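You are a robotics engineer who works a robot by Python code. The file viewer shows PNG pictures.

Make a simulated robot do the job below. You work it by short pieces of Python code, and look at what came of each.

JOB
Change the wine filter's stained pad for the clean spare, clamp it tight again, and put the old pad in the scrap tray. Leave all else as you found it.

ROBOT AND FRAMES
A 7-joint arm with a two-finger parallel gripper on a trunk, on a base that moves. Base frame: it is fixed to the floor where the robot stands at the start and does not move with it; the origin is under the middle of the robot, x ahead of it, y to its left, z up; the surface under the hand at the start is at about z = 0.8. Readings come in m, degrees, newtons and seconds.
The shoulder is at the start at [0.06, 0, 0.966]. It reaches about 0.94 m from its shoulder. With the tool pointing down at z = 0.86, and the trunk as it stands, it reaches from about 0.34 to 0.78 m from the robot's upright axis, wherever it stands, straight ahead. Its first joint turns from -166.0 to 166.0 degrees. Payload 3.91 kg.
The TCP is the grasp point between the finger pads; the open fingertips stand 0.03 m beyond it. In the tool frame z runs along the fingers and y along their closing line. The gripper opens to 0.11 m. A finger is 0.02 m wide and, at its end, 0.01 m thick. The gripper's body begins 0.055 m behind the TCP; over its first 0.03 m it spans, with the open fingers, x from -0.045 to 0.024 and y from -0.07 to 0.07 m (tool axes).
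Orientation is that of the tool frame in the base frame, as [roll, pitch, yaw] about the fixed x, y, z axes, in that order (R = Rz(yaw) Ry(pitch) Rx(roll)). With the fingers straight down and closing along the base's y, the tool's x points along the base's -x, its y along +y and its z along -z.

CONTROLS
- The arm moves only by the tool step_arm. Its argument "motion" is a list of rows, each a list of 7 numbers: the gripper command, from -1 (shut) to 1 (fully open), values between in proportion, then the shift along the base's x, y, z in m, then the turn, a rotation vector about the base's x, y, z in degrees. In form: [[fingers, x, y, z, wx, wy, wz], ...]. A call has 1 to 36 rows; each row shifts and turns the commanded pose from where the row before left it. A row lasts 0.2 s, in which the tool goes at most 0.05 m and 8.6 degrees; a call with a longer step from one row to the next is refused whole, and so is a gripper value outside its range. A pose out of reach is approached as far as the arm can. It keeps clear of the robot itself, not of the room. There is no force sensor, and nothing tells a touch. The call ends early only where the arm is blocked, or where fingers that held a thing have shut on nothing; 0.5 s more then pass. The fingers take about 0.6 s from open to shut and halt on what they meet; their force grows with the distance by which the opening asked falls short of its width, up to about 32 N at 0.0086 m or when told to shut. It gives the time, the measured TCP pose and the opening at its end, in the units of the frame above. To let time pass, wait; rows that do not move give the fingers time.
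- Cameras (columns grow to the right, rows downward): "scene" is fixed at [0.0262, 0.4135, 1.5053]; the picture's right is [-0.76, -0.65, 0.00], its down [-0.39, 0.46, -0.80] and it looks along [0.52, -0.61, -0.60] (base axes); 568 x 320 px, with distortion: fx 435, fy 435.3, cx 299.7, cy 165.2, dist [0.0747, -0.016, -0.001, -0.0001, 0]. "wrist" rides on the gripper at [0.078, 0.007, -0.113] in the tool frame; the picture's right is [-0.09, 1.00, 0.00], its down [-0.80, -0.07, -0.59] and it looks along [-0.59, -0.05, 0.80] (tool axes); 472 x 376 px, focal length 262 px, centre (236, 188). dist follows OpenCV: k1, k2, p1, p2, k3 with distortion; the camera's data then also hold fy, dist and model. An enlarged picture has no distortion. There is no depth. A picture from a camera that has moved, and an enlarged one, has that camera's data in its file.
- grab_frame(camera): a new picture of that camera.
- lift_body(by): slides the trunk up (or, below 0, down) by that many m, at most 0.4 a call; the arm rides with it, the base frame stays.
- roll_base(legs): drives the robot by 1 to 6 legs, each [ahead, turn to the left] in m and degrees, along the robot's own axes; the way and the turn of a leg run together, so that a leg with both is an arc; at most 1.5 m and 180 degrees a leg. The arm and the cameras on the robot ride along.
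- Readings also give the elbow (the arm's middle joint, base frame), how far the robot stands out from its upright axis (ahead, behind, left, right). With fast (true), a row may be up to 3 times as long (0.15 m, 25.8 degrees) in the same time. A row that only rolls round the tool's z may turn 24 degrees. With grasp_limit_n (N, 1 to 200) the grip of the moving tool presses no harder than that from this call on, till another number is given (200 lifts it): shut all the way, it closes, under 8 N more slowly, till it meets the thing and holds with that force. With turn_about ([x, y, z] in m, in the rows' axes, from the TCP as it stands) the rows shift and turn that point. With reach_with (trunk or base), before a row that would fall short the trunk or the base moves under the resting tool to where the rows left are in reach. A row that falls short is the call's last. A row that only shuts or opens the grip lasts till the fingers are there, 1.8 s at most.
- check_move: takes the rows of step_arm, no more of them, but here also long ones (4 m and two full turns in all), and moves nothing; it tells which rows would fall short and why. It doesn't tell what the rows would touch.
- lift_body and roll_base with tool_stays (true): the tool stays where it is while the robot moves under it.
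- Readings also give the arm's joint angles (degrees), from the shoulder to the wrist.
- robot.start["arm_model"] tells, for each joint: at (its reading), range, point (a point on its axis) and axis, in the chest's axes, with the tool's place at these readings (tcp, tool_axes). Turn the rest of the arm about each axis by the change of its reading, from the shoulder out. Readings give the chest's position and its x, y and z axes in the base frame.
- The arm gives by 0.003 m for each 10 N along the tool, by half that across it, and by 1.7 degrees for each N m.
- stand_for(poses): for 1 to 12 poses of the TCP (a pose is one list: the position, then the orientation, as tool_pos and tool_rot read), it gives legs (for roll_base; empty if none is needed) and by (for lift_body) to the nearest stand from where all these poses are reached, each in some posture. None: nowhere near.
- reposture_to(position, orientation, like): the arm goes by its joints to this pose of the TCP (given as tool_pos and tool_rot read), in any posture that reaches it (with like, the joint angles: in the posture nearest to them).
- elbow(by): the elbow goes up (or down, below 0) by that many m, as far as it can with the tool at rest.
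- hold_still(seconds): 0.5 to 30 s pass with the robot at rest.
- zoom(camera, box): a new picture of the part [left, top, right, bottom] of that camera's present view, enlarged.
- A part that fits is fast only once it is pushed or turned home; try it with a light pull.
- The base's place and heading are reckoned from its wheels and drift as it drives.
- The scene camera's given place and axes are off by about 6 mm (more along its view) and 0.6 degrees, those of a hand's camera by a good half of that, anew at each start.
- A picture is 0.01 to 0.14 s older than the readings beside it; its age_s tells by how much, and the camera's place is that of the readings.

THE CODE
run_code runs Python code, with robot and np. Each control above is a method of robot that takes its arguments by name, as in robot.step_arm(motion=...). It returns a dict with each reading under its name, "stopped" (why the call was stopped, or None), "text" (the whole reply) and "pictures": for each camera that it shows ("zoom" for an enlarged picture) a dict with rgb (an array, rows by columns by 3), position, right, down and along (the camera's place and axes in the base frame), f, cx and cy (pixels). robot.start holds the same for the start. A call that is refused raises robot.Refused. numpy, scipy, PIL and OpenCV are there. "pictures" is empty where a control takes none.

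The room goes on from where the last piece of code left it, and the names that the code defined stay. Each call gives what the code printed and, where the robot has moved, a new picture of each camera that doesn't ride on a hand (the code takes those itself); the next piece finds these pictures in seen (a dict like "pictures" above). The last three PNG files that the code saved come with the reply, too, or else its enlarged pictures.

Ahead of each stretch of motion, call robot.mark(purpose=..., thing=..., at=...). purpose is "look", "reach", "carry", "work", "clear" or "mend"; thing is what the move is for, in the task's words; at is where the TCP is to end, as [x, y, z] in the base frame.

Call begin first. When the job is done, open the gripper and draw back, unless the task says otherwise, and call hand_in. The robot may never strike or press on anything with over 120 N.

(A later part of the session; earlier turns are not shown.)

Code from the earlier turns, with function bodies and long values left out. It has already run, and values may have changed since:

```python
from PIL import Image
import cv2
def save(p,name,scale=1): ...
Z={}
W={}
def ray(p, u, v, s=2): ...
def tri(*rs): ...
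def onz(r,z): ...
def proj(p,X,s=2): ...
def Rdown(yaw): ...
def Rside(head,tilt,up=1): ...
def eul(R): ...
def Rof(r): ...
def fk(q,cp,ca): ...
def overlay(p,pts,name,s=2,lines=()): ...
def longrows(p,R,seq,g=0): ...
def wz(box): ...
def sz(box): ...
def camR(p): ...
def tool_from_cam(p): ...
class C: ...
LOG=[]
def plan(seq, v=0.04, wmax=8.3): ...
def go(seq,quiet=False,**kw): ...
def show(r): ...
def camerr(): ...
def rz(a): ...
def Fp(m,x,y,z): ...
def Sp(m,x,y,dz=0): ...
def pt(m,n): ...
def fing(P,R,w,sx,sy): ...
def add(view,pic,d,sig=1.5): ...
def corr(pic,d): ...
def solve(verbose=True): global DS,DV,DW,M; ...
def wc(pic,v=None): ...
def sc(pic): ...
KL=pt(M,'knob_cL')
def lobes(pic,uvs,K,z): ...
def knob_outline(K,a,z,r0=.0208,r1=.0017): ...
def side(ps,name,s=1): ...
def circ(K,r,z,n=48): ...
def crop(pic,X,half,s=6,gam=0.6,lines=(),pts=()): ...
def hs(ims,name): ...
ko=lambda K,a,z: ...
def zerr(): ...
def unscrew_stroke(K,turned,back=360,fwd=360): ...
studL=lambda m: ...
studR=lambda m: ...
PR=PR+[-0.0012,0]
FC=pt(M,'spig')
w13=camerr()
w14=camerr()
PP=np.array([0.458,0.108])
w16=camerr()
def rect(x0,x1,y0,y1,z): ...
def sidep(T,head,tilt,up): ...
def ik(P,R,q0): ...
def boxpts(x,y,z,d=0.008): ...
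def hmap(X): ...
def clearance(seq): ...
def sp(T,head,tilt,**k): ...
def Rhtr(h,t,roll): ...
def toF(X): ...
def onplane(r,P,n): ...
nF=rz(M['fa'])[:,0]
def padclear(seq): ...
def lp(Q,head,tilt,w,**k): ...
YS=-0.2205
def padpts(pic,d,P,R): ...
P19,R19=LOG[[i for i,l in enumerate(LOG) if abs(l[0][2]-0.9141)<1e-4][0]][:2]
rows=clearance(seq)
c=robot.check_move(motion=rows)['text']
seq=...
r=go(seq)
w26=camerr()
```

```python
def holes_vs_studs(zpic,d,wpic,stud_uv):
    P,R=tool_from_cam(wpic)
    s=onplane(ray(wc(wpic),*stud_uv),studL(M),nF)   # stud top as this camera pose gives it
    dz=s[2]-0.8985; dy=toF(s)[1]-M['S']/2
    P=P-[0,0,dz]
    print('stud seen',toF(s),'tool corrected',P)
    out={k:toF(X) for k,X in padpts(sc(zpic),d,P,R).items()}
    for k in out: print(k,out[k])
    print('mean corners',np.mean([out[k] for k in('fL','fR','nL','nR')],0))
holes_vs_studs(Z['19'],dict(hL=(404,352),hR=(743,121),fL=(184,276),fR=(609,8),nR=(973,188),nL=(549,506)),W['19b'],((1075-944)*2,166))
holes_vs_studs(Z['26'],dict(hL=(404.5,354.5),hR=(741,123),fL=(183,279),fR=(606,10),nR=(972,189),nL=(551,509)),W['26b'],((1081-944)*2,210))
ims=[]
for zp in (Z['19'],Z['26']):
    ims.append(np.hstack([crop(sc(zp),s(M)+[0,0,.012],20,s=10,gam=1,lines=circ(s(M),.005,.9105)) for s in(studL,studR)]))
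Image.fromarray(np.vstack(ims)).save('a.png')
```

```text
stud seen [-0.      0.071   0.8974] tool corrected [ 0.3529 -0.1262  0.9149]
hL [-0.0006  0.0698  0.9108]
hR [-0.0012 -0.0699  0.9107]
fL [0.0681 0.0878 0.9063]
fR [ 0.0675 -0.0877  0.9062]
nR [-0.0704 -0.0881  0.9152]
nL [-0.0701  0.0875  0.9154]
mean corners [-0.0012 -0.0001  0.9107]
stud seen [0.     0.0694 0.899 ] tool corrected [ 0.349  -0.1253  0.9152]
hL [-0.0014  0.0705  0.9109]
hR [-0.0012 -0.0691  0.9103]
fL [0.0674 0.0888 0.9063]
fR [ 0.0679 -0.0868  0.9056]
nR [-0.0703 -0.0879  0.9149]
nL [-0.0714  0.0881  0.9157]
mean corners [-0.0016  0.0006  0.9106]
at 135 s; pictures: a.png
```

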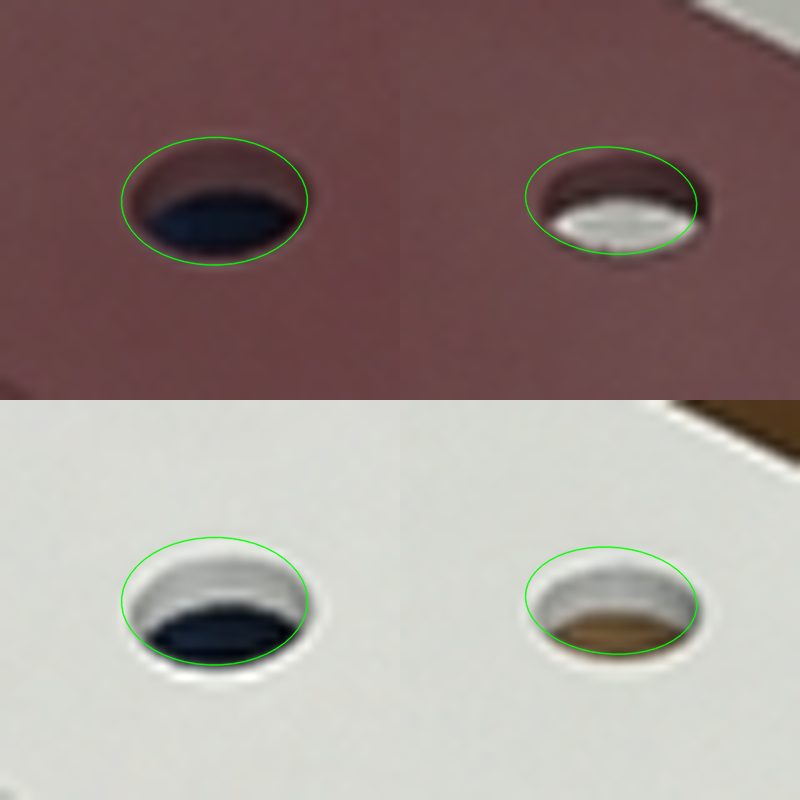

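```python
seq=[sp(Fp(M,-0.062,0.0001,0.905),-4.55,4,n=2),sp(Fp(M,-0.062,0.0001,0.895),-4.55,4,n=4)]
robot.mark(purpose='carry',thing='clean spare pad (onto the filter studs)',at=list(map(float,sp(Fp(M,-0.062,0.0001,0.8755),-4.55,4)['p'])))
r=go(seq)
w27=camerr();Z['27']=sz([266,165,380,251]);W['27']=wz([180,100,290,200]);W['27b']=wz([185,0,265,60])
save(Z['27'],'a.png',2);side([w27,W['27'],W['27b']],'b.png',1)
```

```text
t 136.4 cmd [ 0.3501 -0.1265  0.8971] err mm [-0.1  0.7  1.3] rot err [-0.02 -0.3   0.05] w 0.0031 q [79.4, 75.0, 69.4, 138.9, -14.1, -63.5, 25.9]
cam-derived [ 0.35   -0.1253  0.8979] err mm [-0.1  1.2  0.8] [-0.1  -0.23  0.12]
at 136 s; pictures: scene, a.png, b.png
```

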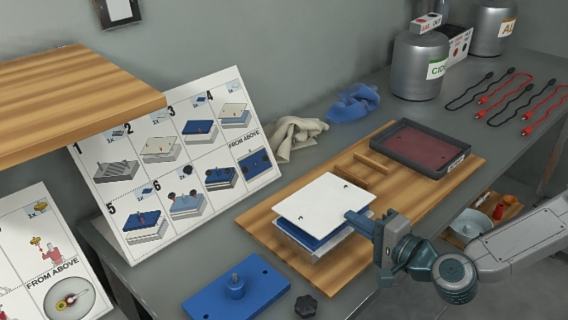

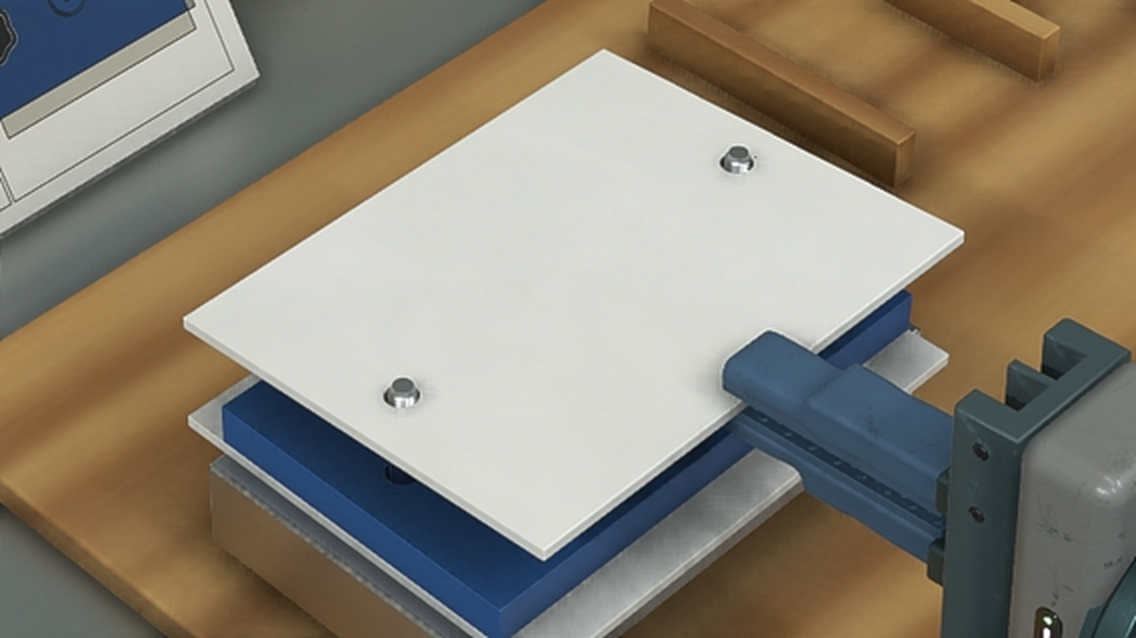

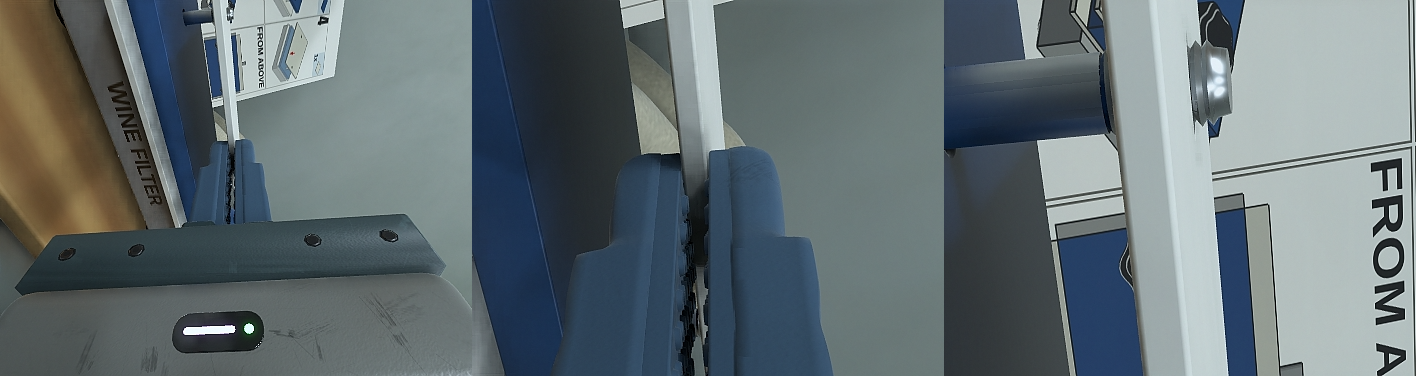

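```python
r=go([sp(Fp(M,-0.062,-0.0001,0.8753),-4.55,4,n=4)])
E=sp(Fp(M,-0.085,0,0.8753),-4.55,4,n=3)
robot.mark(purpose='clear',thing='clean spare pad',at=list(map(float,E['p'])))
r=go([dict(w=0.014),dict(w=0.024)])
W['28']=wz([180,100,290,200])
if r['gripper_width']>0.022: r=go([E])
w29=camerr();Z['29']=sz([266,172,380,258]);W['29']=wz([180,100,290,200])
save(Z['29'],'a.png',2);side([W['28'],w29,W['29']],'b.png',1)
```

```text
t 137.6 cmd [ 0.3501 -0.1267  0.8774] err mm [0.8 1.2 1.6] rot err [-0.02 -0.3   0.05] w 0.0031 q [78.6, 77.4, 66.8, 138.1, -17.1, -64.3, 25.8]
t 138.6 cmd [ 0.3501 -0.1267  0.8774] err mm [0.8 1.3 2. ] rot err [-0.02 -0.2   0.05] w 0.0234 q [78.6, 77.3, 66.8, 138.1, -17.0, -64.2, 25.8]
t 139.6 cmd [ 0.3271 -0.125   0.8774] err mm [0.1 0.6 2.3] rot err [-0.02 -0.2   0.05] w 0.0234 q [80.9, 77.0, 66.1, 141.9, -18.3, -65.8, 25.7]
cam-derived [ 0.3265 -0.1239  0.8775] err mm [-0.7  1.1  0.1] [-0.07 -0.1   0.11]
at 140 s; pictures: scene, a.png, b.png
```

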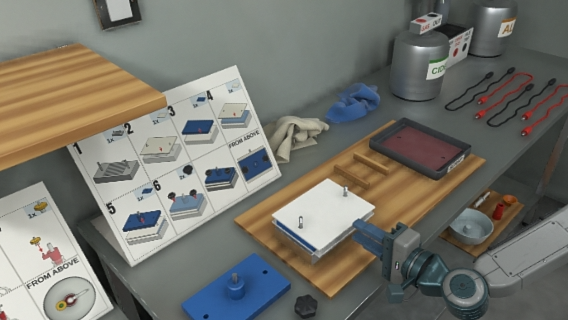

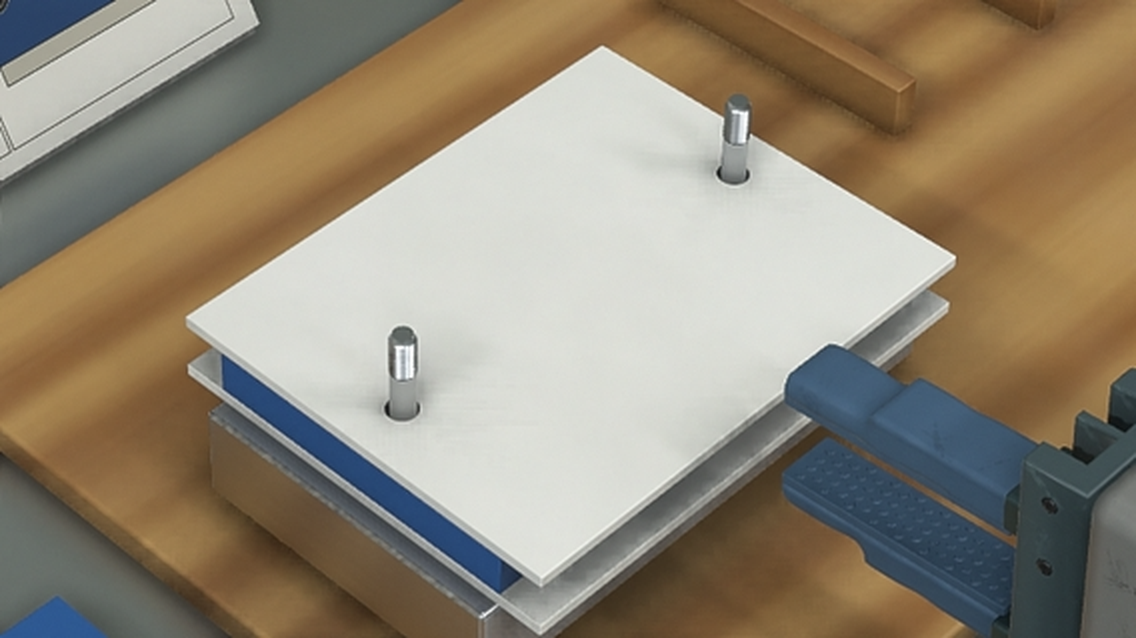

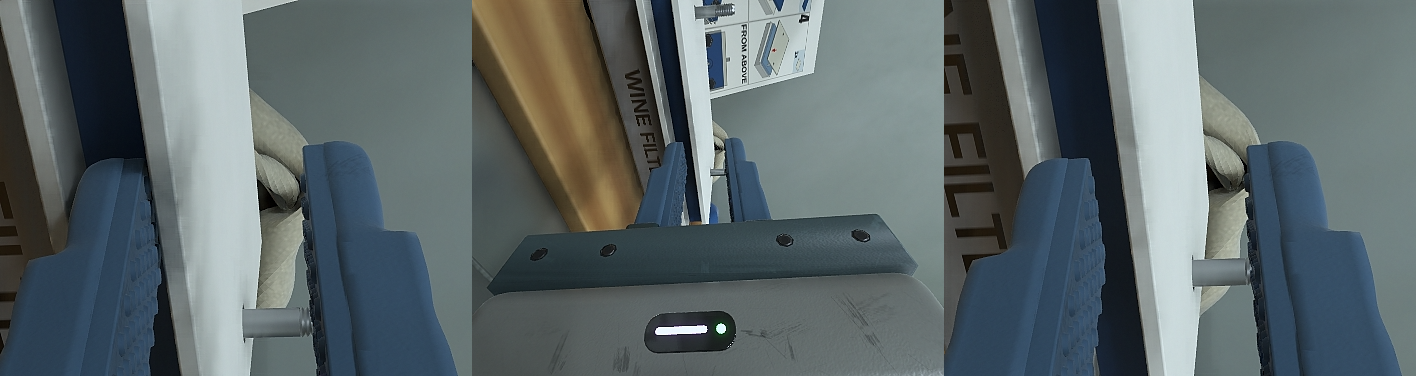

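```python
print(C.r['elbow'],C.r['joint angles'])
tail=[dict(p=[*PP,0.905],R=Rdown(-4),w=0.05)]
optA=[sp(Fp(M,-0.087,0.0,0.925),-4,11),dict(p=[0.345,-0.08,0.97],R=Rhtr(-7,32,-22),w=0.03),dict(p=[0.385,-0.005,0.975],R=Rhtr(0,55,-50),w=0.04),dict(p=[0.445,0.085,0.945],R=Rhtr(7,84,-72),w=0.05)]+tail
optB=[dict(p=[0.325,-0.09,0.93],R=Rhtr(12,12,0)),dict(p=[0.34,0.0,0.96],R=Rhtr(42,24,-8),w=0.03),dict(p=[0.385,0.06,0.96],R=Rhtr(48,50,-20),w=0.04),dict(p=[0.445,0.10,0.94],R=Rhtr(48,82,-35),w=0.05)]+tail
for name,o in (('A',optA),('B',optB)):
    rows=clearance(o);print(name,len(rows),robot.check_move(motion=rows)['text'])
    ext=rows+[[0,*(KL[:2]-PP),0.03,0,0,0],[0,0,0,0,0,0,175],[0,0,0,0,0,0,-175],[0,0,0,0,0,0,-175]]
    print(robot.check_move(motion=[list(map(float,x)) for x in ext])['text'])
    q=np.array(C.r['joint angles'])
    for P,R,w in plan(o)[1]:
        q,e=ik(P,R,q);print(q,e)
```

```text
[-0.0658, -0.3656, 1.0382] [80.9, 77.0, 66.1, 141.9, -18.3, -65.8, 25.7]
clear body [73, 120, 121, 131, 141, 154, 152, 152, 162, 172, 169, 152, 136, 150, 136, 126, 105, 85]
clear fing [65, 90, 96, 103, 91, 92, 90, 75, 69, 66, 80, 118, 107, 100, 49, 40, 21, 55]
A 18 every row is in reach
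would fall short: row 20, 21 (row 20: joint 7 at its end (1 is at the shoulder); short by 0.0 m and 144.0 degrees; another posture of the arm reaches the last pose; with reach_with the robot looks for a place from which the rows are in reach)
[ 82.5  69.9  71.8 143.2  -7.9 -61.8  26.5] 0.0
[ 84.6  63.2  77.1 143.3   1.4 -56.6  27.3] 0.0
[ 83.   54.9  78.9 142.2  10.7 -52.   24.9] 0.0
[ 81.3  46.3  79.8 140.4  19.9 -46.1  21.9] 0.0
[ 79.1  37.2  79.4 137.9  29.3 -39.   18. ] 0.0
[ 75.5  27.6  76.6 134.7  39.4 -30.6  12.5] 0.0
[ 69.8  22.2  70.5 131.4  45.4 -21.7   4.6] 0.0
[ 58.6  16.8  58.6 127.8  56.7 -12.6  -8.4] 0.0
[ 60.4  21.1  65.  123.7  90.9 -16.3 -49.6] 0.01
[ 61.2  27.9  72.2 119.4 104.2 -26.5 -70.8] 0.0
[ 58.3  32.8  74.9 114.6 110.5 -35.7 -83.9] 0.0
[ 53.3  38.6  75.5 108.7 115.2 -44.3 -94.7] 0.0
[  47.8   43.4   75.2  102.2  118.6  -52.6 -103.8] 0.0
[  41.8   47.7   74.4   95.1  121.2  -60.7 -112.1] 0.0
[  35.6   51.7   73.2   87.2  123.1  -68.8 -119.8] 0.0
[  29.    55.6   71.8   78.5  124.3  -77.  -127.3] 0.0
[  25.6   58.7   70.5   74.7  123.9  -79.5 -131.2] 0.0
[  22.1   61.9   69.3   70.5  123.6  -82.2 -135.2] 0.0
clear body [47, 75, 88, 81, 90, 98, 107, 116, 119, 127, 134, 141, 146, 159, 142, 129, 121, 103, 85]
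clear fing [56, 72, 89, 93, 97, 102, 107, 118, 94, 92, 106, 100, 94, 90, 54, 46, 48, 70, 55]
B 19 every row is in reach
every row is in reach
[ 83.1  71.6  70.  142.6 -14.  -57.   27.3] 0.0
[ 85.2  67.2  73.6 142.3 -11.3 -47.7  28.9] 0.0
[ 87.3  63.4  77.4 141.3  -9.1 -38.1  30.6] 0.0
[ 86.9  61.7  78.9 139.5 -10.  -30.3  30.2] 0.0
[ 86.1  60.3  80.4 137.3 -10.8 -22.4  29.9] 0.0
[ 84.9  59.2  81.8 134.8 -11.7 -14.6  29.4] 0.0
[ 83.1  58.4  83.1 131.8 -12.5  -6.8  28.8] 0.0
[ 80.9  57.9  84.3 128.5 -13.2   1.   28.1] 0.0
[ 76.   51.6  82.  124.7 -12.8   6.1  29.3] 0.0
[ 70.3  46.1  78.8 120.4 -13.   11.8  30.7] 0.0
[ 63.6  41.6  74.6 115.7 -14.1  18.   32.3] 0.0
[ 56.   38.5  69.8 110.6 -16.3  24.8  34.1] 0.0
[ 48.7  37.9  64.8 105.  -19.2  32.1  35.7] 0.0
[ 41.5  38.4  60.4  99.  -22.5  39.8  37.1] 0.0
[ 34.6  40.   56.6  92.7 -26.   47.9  37.8] 0.0
[ 27.9  42.3  53.3  85.9 -29.3  56.2  37.8] 0.0
[ 21.5  45.3  50.3  78.6 -32.4  64.6  37. ] 0.0
[ 17.8  48.3  48.2  74.8 -34.5  68.5  36.3] 0.0
[ 14.3  51.4  46.3  70.5 -36.3  72.4  35.4] 0.0
at 140 s; pictures: scene
```

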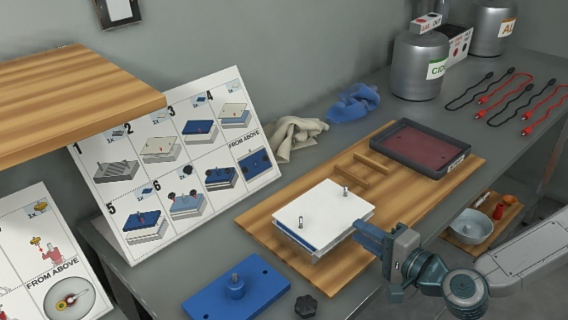

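```python
optB[-1]['p']=[*PP,0.90]
robot.mark(purpose='reach',thing='top plate of the filter',at=[*PP,0.90])
r=go(optB);print(r['elbow'])
w30=camerr();side([w16,w30],'a.png',1.4)
W['30']=wz([85,15,375,200]);save(W['30'],'b.png',2)
```

```text
t 143.9 cmd [0.458 0.108 0.9  ] err mm [-0.1  0.3  2.1] rot err [ 0.19 -0.21  0.1 ] w 0.0499 q [13.1, 50.9, 43.1, 71.4, -34.1, 70.1, 34.2]
[0.1526, -0.0474, 1.185]
cam-derived [0.4566 0.1078 0.9011] err mm [-1.4 -0.2  1.1] [ 0.17 -0.17  0.15]
at 144 s; pictures: scene, a.png, b.png
```

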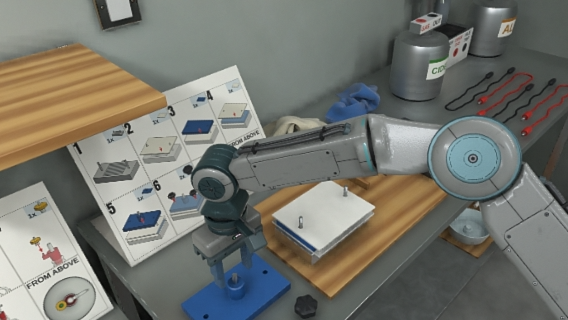

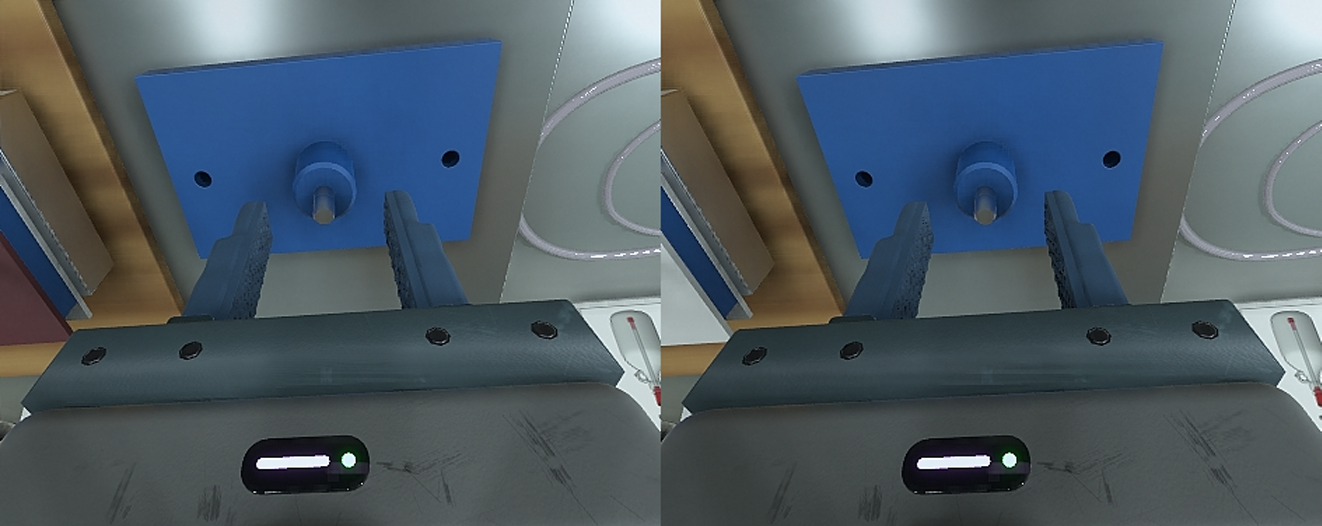

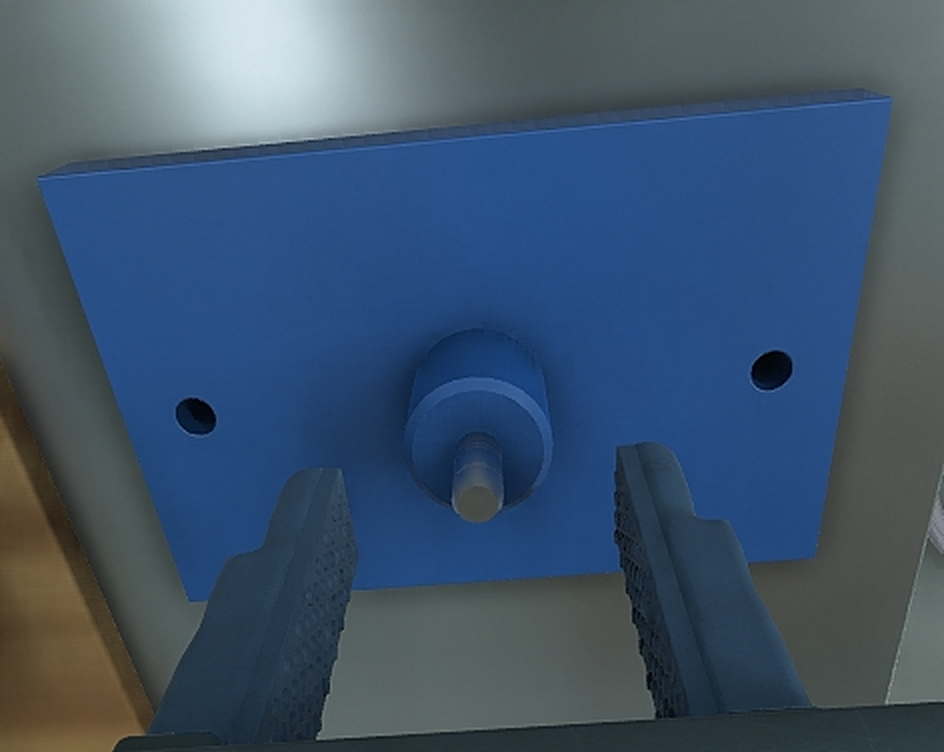

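```python
robot.mark(purpose='reach',thing='top plate of the filter',at=[*PP,0.855])
r=go([dict(p=[*PP,0.865],n=2),dict(p=[*PP,0.8552],w=0.046),dict(w=0,now=True)])
if 0.028<r['gripper_width']<0.034:
    robot.mark(purpose='carry',thing='top plate (back onto the studs)',at=[FC[0],FC[1],0.966])
    r=go([dict(p=[*PP,0.92],n=3),dict(p=[0.456,0.075,0.968],n=2),dict(p=[0.447,-0.06,0.976],n=4),dict(p=[FC[0],FC[1]+0.008,0.972],n=2),dict(p=[FC[0],FC[1],0.966],n=2)])
w31=camerr();Z['31']=sz([270,170,378,258]);W['31']=wz([70,60,400,220])
def blend(a,b,name,s=2):
    ga=cv2.cvtColor(np.asarray(a['rgb']).astype(np.uint8),cv2.COLOR_RGB2GRAY);gb=cv2.cvtColor(np.asarray(b['rgb']).astype(np.uint8),cv2.COLOR_RGB2GRAY)
    Image.fromarray(cv2.resize(np.dstack([ga,gb,gb]),None,fx=s,fy=s,interpolation=cv2.INTER_CUBIC)).save(name)
save(Z['31'],'a.png',2);blend(W['14'],W['31'],'b.png');side([w14,w31],'c.png',1.4)
```

```text
t 145.4 cmd [0.458  0.108  0.8552] err mm [-0.2  1.   0.4] rot err [ 0.1  -0.01 -0.  ] w 0.0316 q [12.9, 54.0, 42.3, 73.6, -36.5, 65.9, 36.0]
t 148.5 cmd [ 0.4417 -0.1333  0.966 ] err mm [0.8 0.4 0.8] rot err [0.21 0.09 0.1 ] w 0.0315 q [37.0, 46.4, 46.3, 69.2, -32.3, 77.2, 10.8]
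cam-derived [ 0.4403 -0.1333  0.9672] err mm [-1.4  0.1  1.2] [0.14 0.05 0.16]
at 148 s; pictures: scene, a.png, b.png, c.png
```

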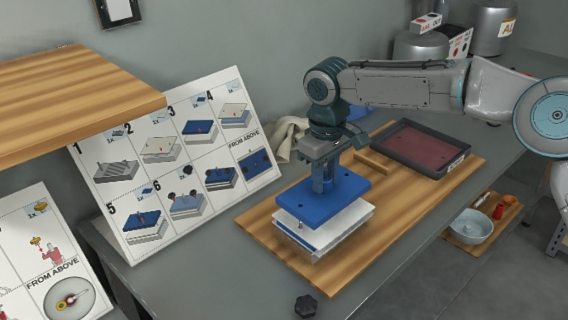

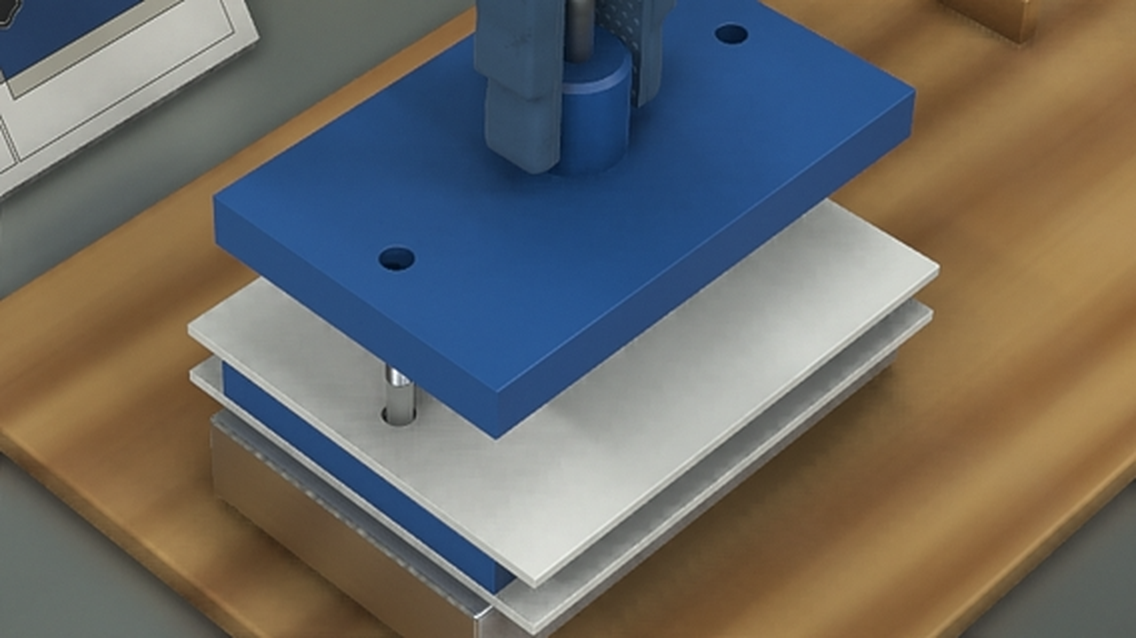

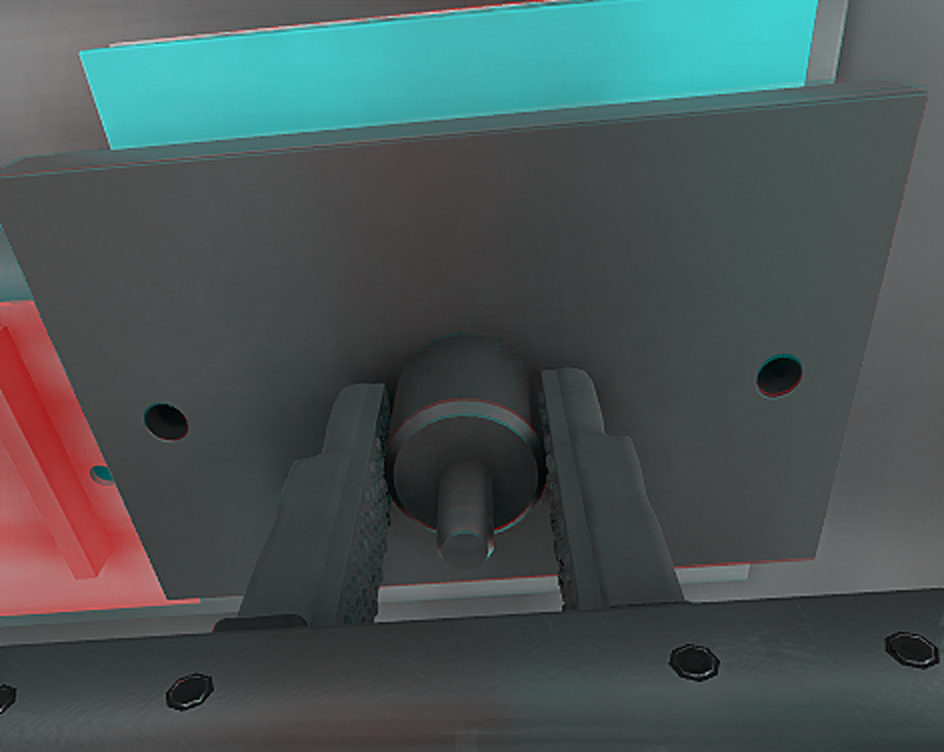

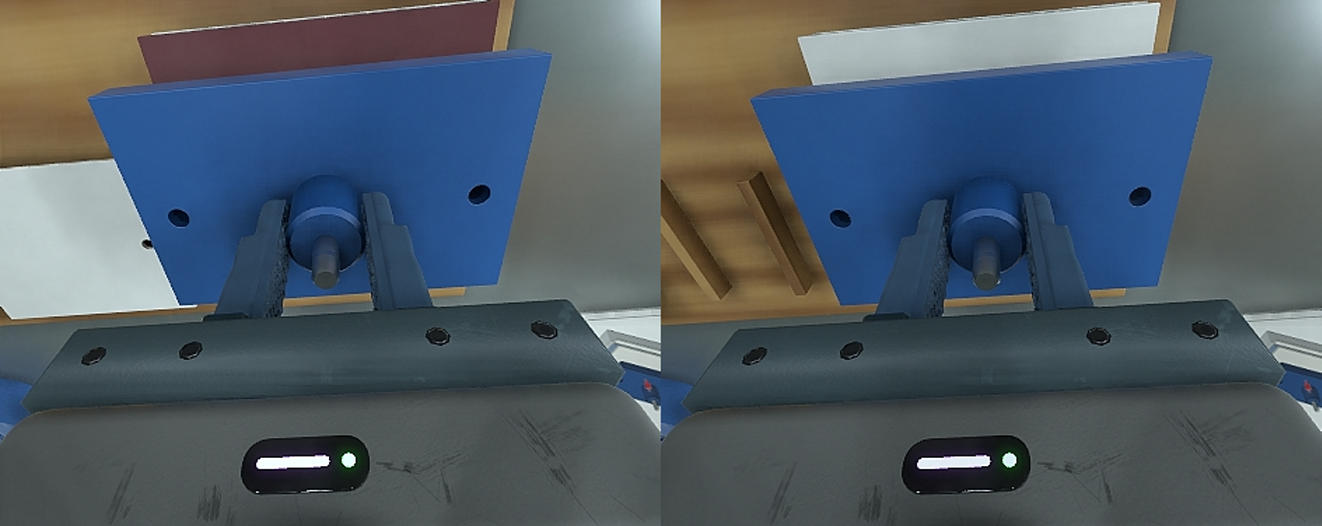

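```python
d=[toF(onz(ray(sc(Z['31']),*uv),0.929)) for uv in [(397,258),(731,33)]];print(d)
dx=-np.mean(d,0)[:2];dx=np.clip(dx,-.001,.001);print(dx)
TP=FC[:2]+(rz(-4)@np.r_[dx,0])[:2]
robot.mark(purpose='carry',thing='top plate (back onto the studs)',at=[*TP,0.923])
r=go([dict(p=[*TP,0.957],n=2),dict(p=[*TP,0.948],n=3)]);e=zerr();print(e)
if e[2]<2.5:
    r=go([dict(p=[*TP,0.9228],n=5)]);print(zerr())
w32=camerr();Z['32']=sz([270,170,378,258]);save(Z['32'],'a.png',2);blend(Z['13'],Z['32'],'b.png');side([w13,w32],'c.png',1.4)
```

```text
[array([0.0003, 0.0702, 0.929 ]), array([ 0.0001, -0.0693,  0.929 ])]
[-0.0002 -0.0004]
t 149.9 cmd [ 0.4415 -0.1338  0.948 ] err mm [0.9 1.5 1.2] rot err [0.21 0.09 0.1 ] w 0.0315 q [37.0, 47.2, 45.6, 70.7, -32.7, 75.0, 11.2]
[0.3509 0.6308 0.8929]
t 151.2 cmd [ 0.4415 -0.1338  0.9228] err mm [-0.   2.2  2.7] rot err [ 0.1  -0.01  0.1 ] w 0.0315 q [36.9, 48.1, 44.6, 72.9, -33.3, 72.0, 11.9]
[-0.4525  1.2759  2.8809]
cam-derived [ 0.4407 -0.1334  0.9259] err mm [-0.9  0.4  3.1] [-0.05  0.04  0.29]
at 151 s; pictures: scene, a.png, b.png, c.png
```

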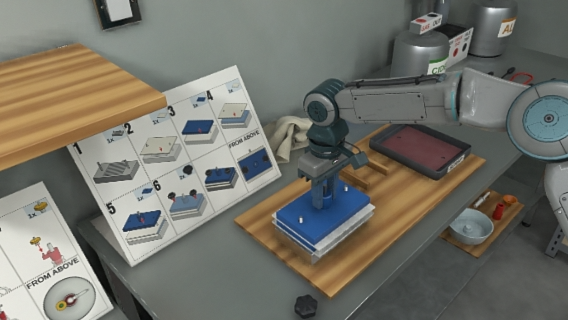

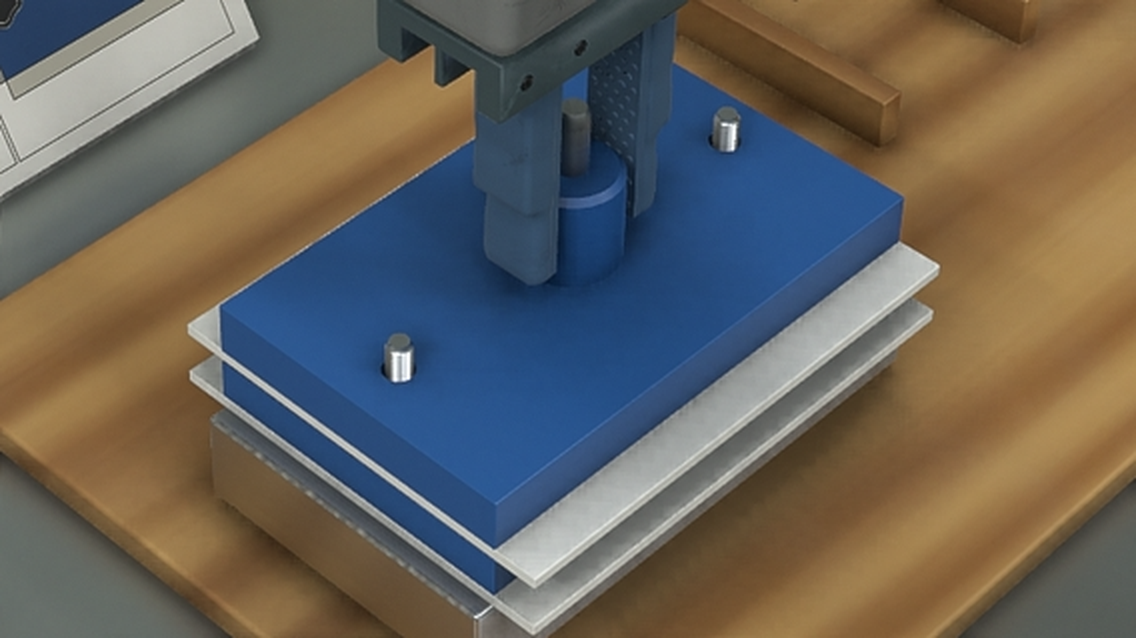

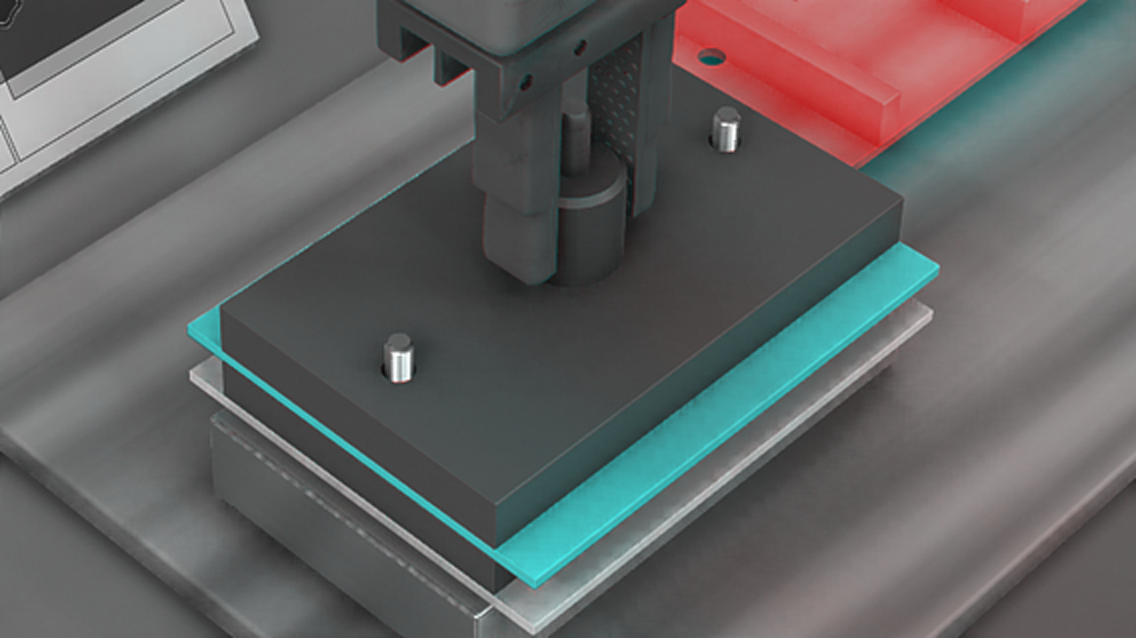

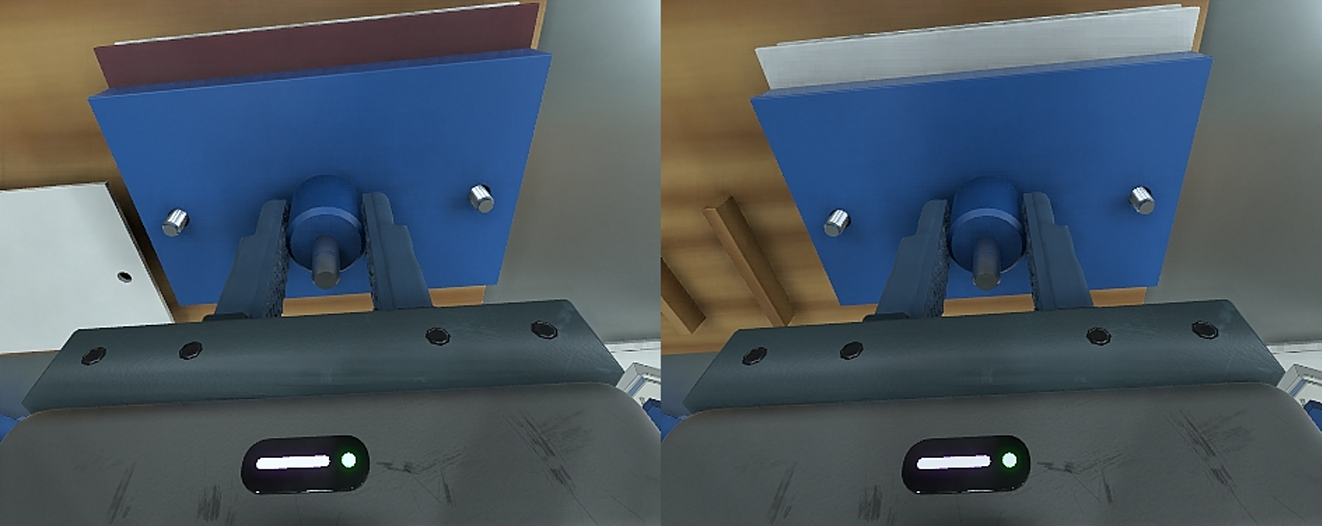

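```python
robot.mark(purpose='clear',thing='top plate of the filter',at=[*TP,0.98])
go([dict(w=0.05,now=True),dict(p=[*TP,0.98],n=2,w=0.056)],quiet=True)
robot.mark(purpose='reach',thing='right clamp knob',at=[*PR,0.875])
r=go([dict(p=[0.385,-0.035,0.975],rv=[0,0,24]),dict(p=[PR[0]+.003,PR[1]-.005,0.905],rv=[0,0,32]),dict(p=[*PR,0.875],rv=[0,0,4])])
W['33']=wz([170,70,300,190]);camerr()
overlay(wc(W['33']),[[*PR,0.83]],'a.png',lines=ko(PR,-4,.8272))
Z['33']=sz([270,170,378,258]);save(Z['33'],'b.png',2)
```

```text
t 154.6 cmd [0.3388 0.045  0.875 ] err mm [0.8 1.5 1.6] rot err [-0.03  0.14  0.2 ] w 0.056 q [35.9, 42.7, 58.2, 104.0, -42.5, 58.5, -16.6]
cam-derived [0.3404 0.0451 0.8764] err mm [1.6 0.1 1.4] [-0.12  0.14  0.2 ]
at 155 s; pictures: scene, a.png, b.png
```

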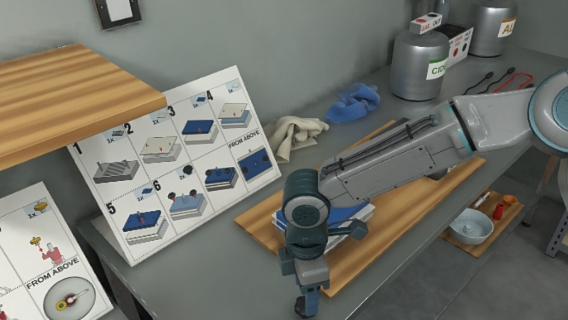

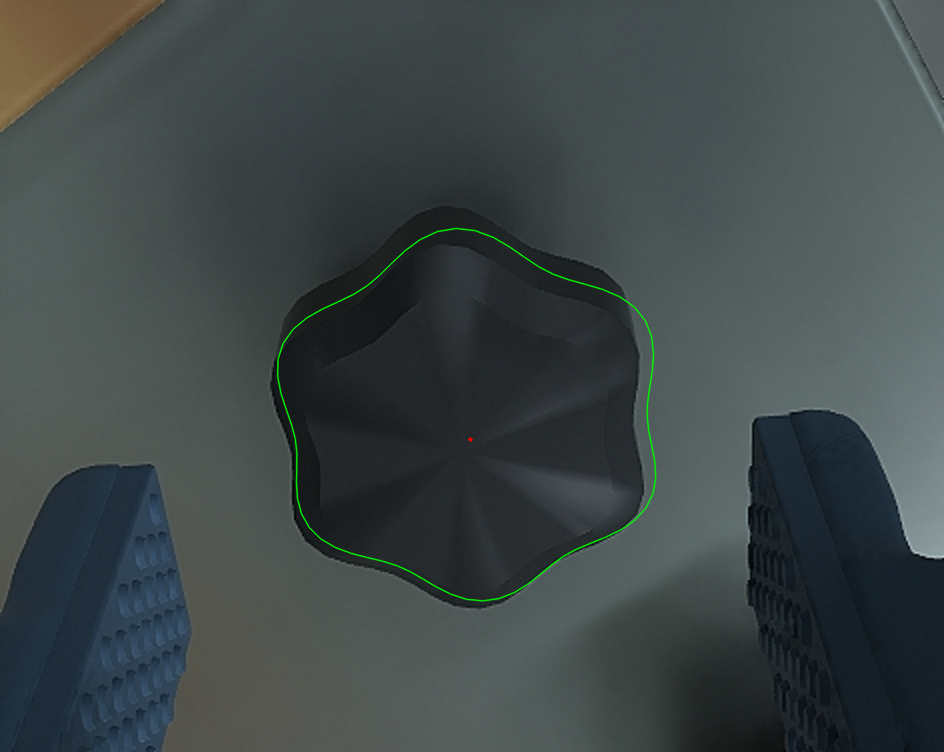

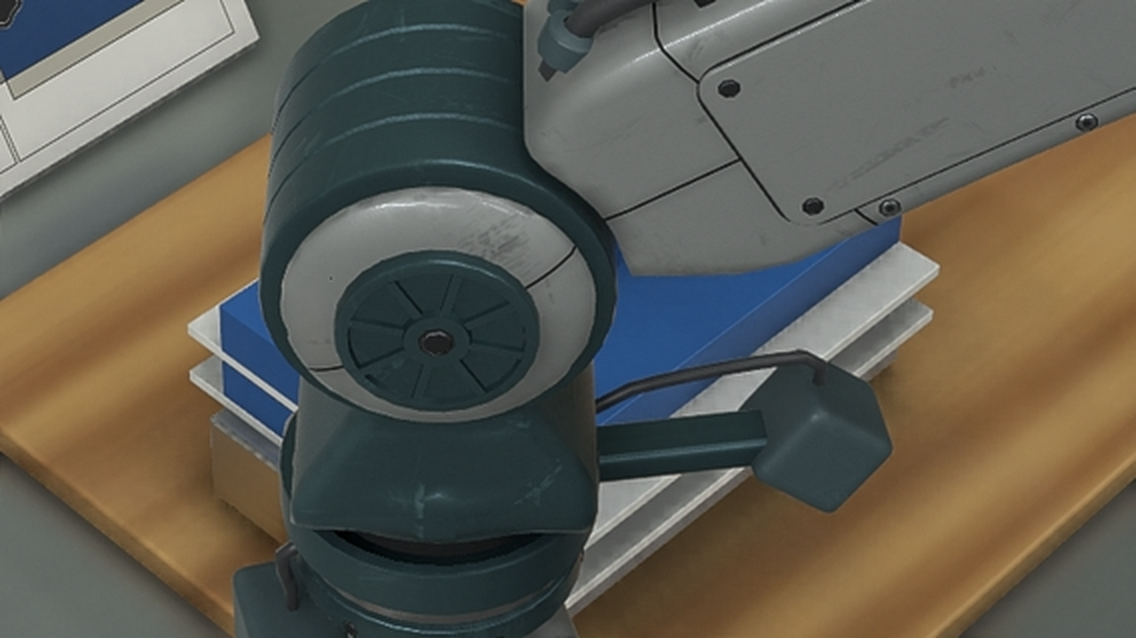

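```python
def knob_off(pic,uv,ztop,ztool):
    P,R=tool_from_cam(pic);X=onz(ray(wc(pic),*uv),ztop+(P[2]-ztool));return (X-P)[:2]
o=knob_off(W['33'],(463,451),0.8299,0.8763);print(o)
g=PR+o
robot.mark(purpose='reach',thing='right clamp knob',at=[*g,0.8405])
r=go([dict(p=[*g,0.8405],n=3),dict(w=0,now=True)])
W['34']=wz([170,100,300,220])
SR=studR(M);SL=studL(M)
if 0.039<r['gripper_width']<0.042:
    robot.mark(purpose='carry',thing='right clamp knob (onto its stud)',at=[SR[0],SR[1],0.947])
    r=go([dict(p=[*g,0.87],n=2),dict(p=[0.342,0.01,0.95],rv=[0,0,24]),dict(p=[0.375,-0.14,0.975],rv=[0,0,41]),dict(p=[SR[0]-.008,SR[1],0.968],rv=[0,0,33]),dict(p=[SR[0],SR[1]-.0003,0.947],rv=[0,0,12],n=3)])
w35=camerr();W['35']=wz([170,100,300,220]);Z['35']=sz([298,160,393,213]);save(Z['35'],'a.png',2)
blend(W['10'],W['35'],'b.png');save(w35,'c.png',2)
```

```text
[-0.0001  0.0004]
t 156.6 cmd [0.3387 0.0454 0.8405] err mm [-1.   0.7  1.9] rot err [0.03 0.22 0.1 ] w 0.0404 q [34.6, 45.7, 56.0, 105.4, -46.2, 55.3, -13.8]
t 160.4 cmd [ 0.4369 -0.2033  0.947 ] err mm [ 0.8 -0.2  0.3] rot err [-0.32 -0.02 -0.  ] w 0.0404 q [51.0, 63.4, 76.6, 66.6, -60.7, 89.5, -153.9]
cam-derived [ 0.4372 -0.2029  0.9463] err mm [ 0.4  0.4 -0.7] [-0.35  0.03  0.05]
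at 160 s; pictures: scene, a.png, b.png, c.png
```

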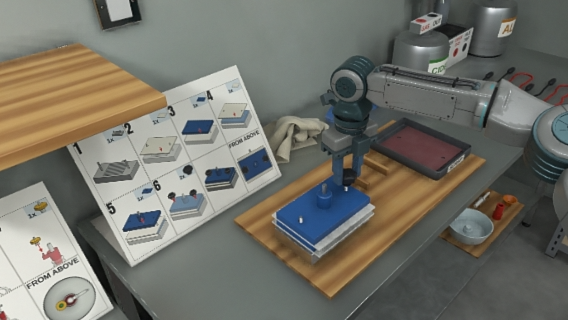

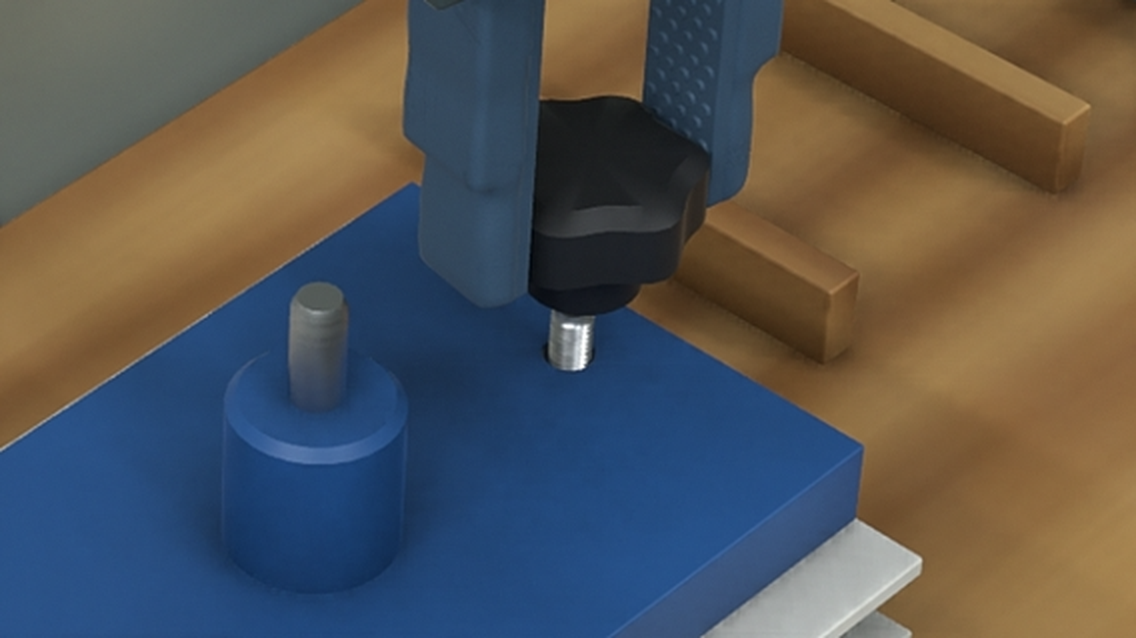

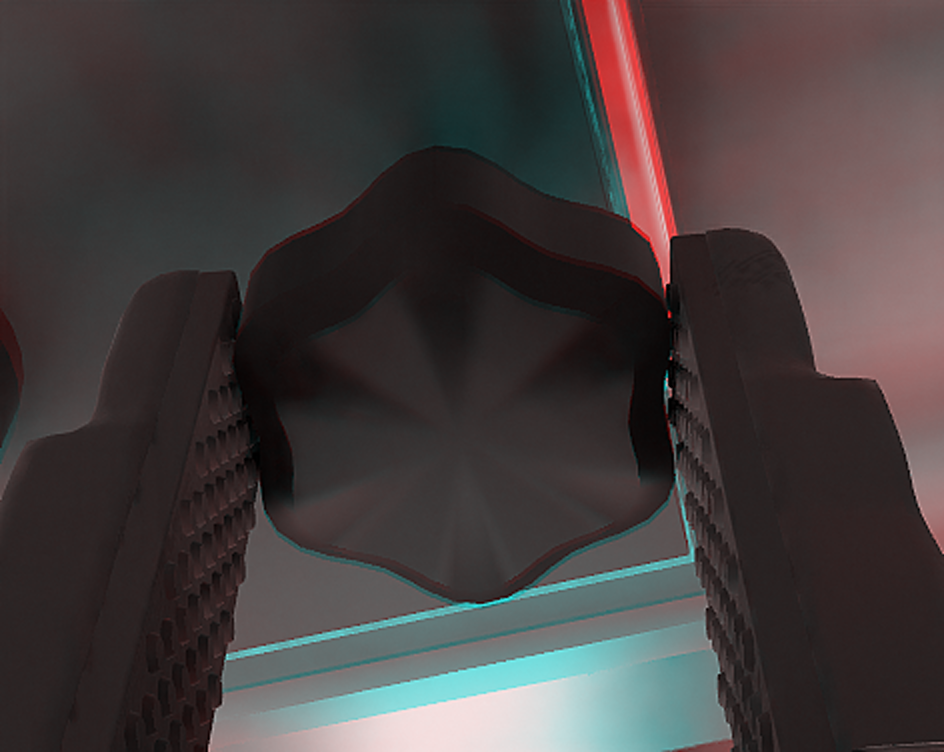

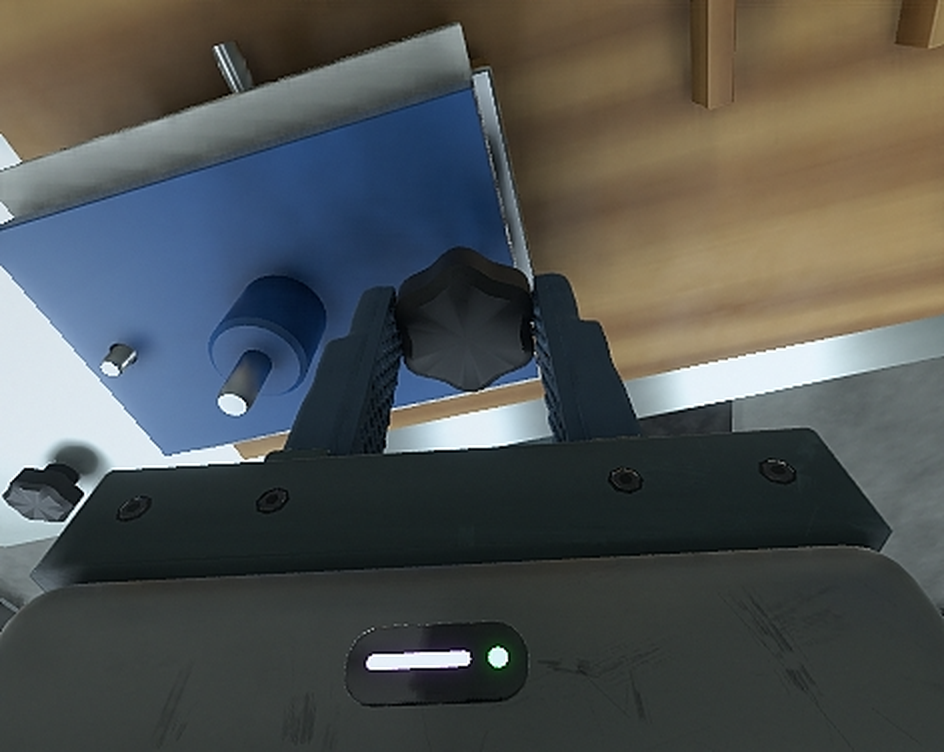

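```python
zb=0.9054
hs([crop(sc(Z['35']),[SR[0],SR[1],0.91],80,s=6,lines=ko(SR,166,zb+.0145)+circ(SR,.01,zb)+circ(SR,.004,.8875)+ko(SR,166,zb+.0265))],'a.png')
W['35b']=wz([40,150,140,230]);overlay(wc(W['35b']),[SL+[0,0,.0005],pt(M,'spig')],'b.png')
```

```text
at 160 s; pictures: a.png, b.png
```

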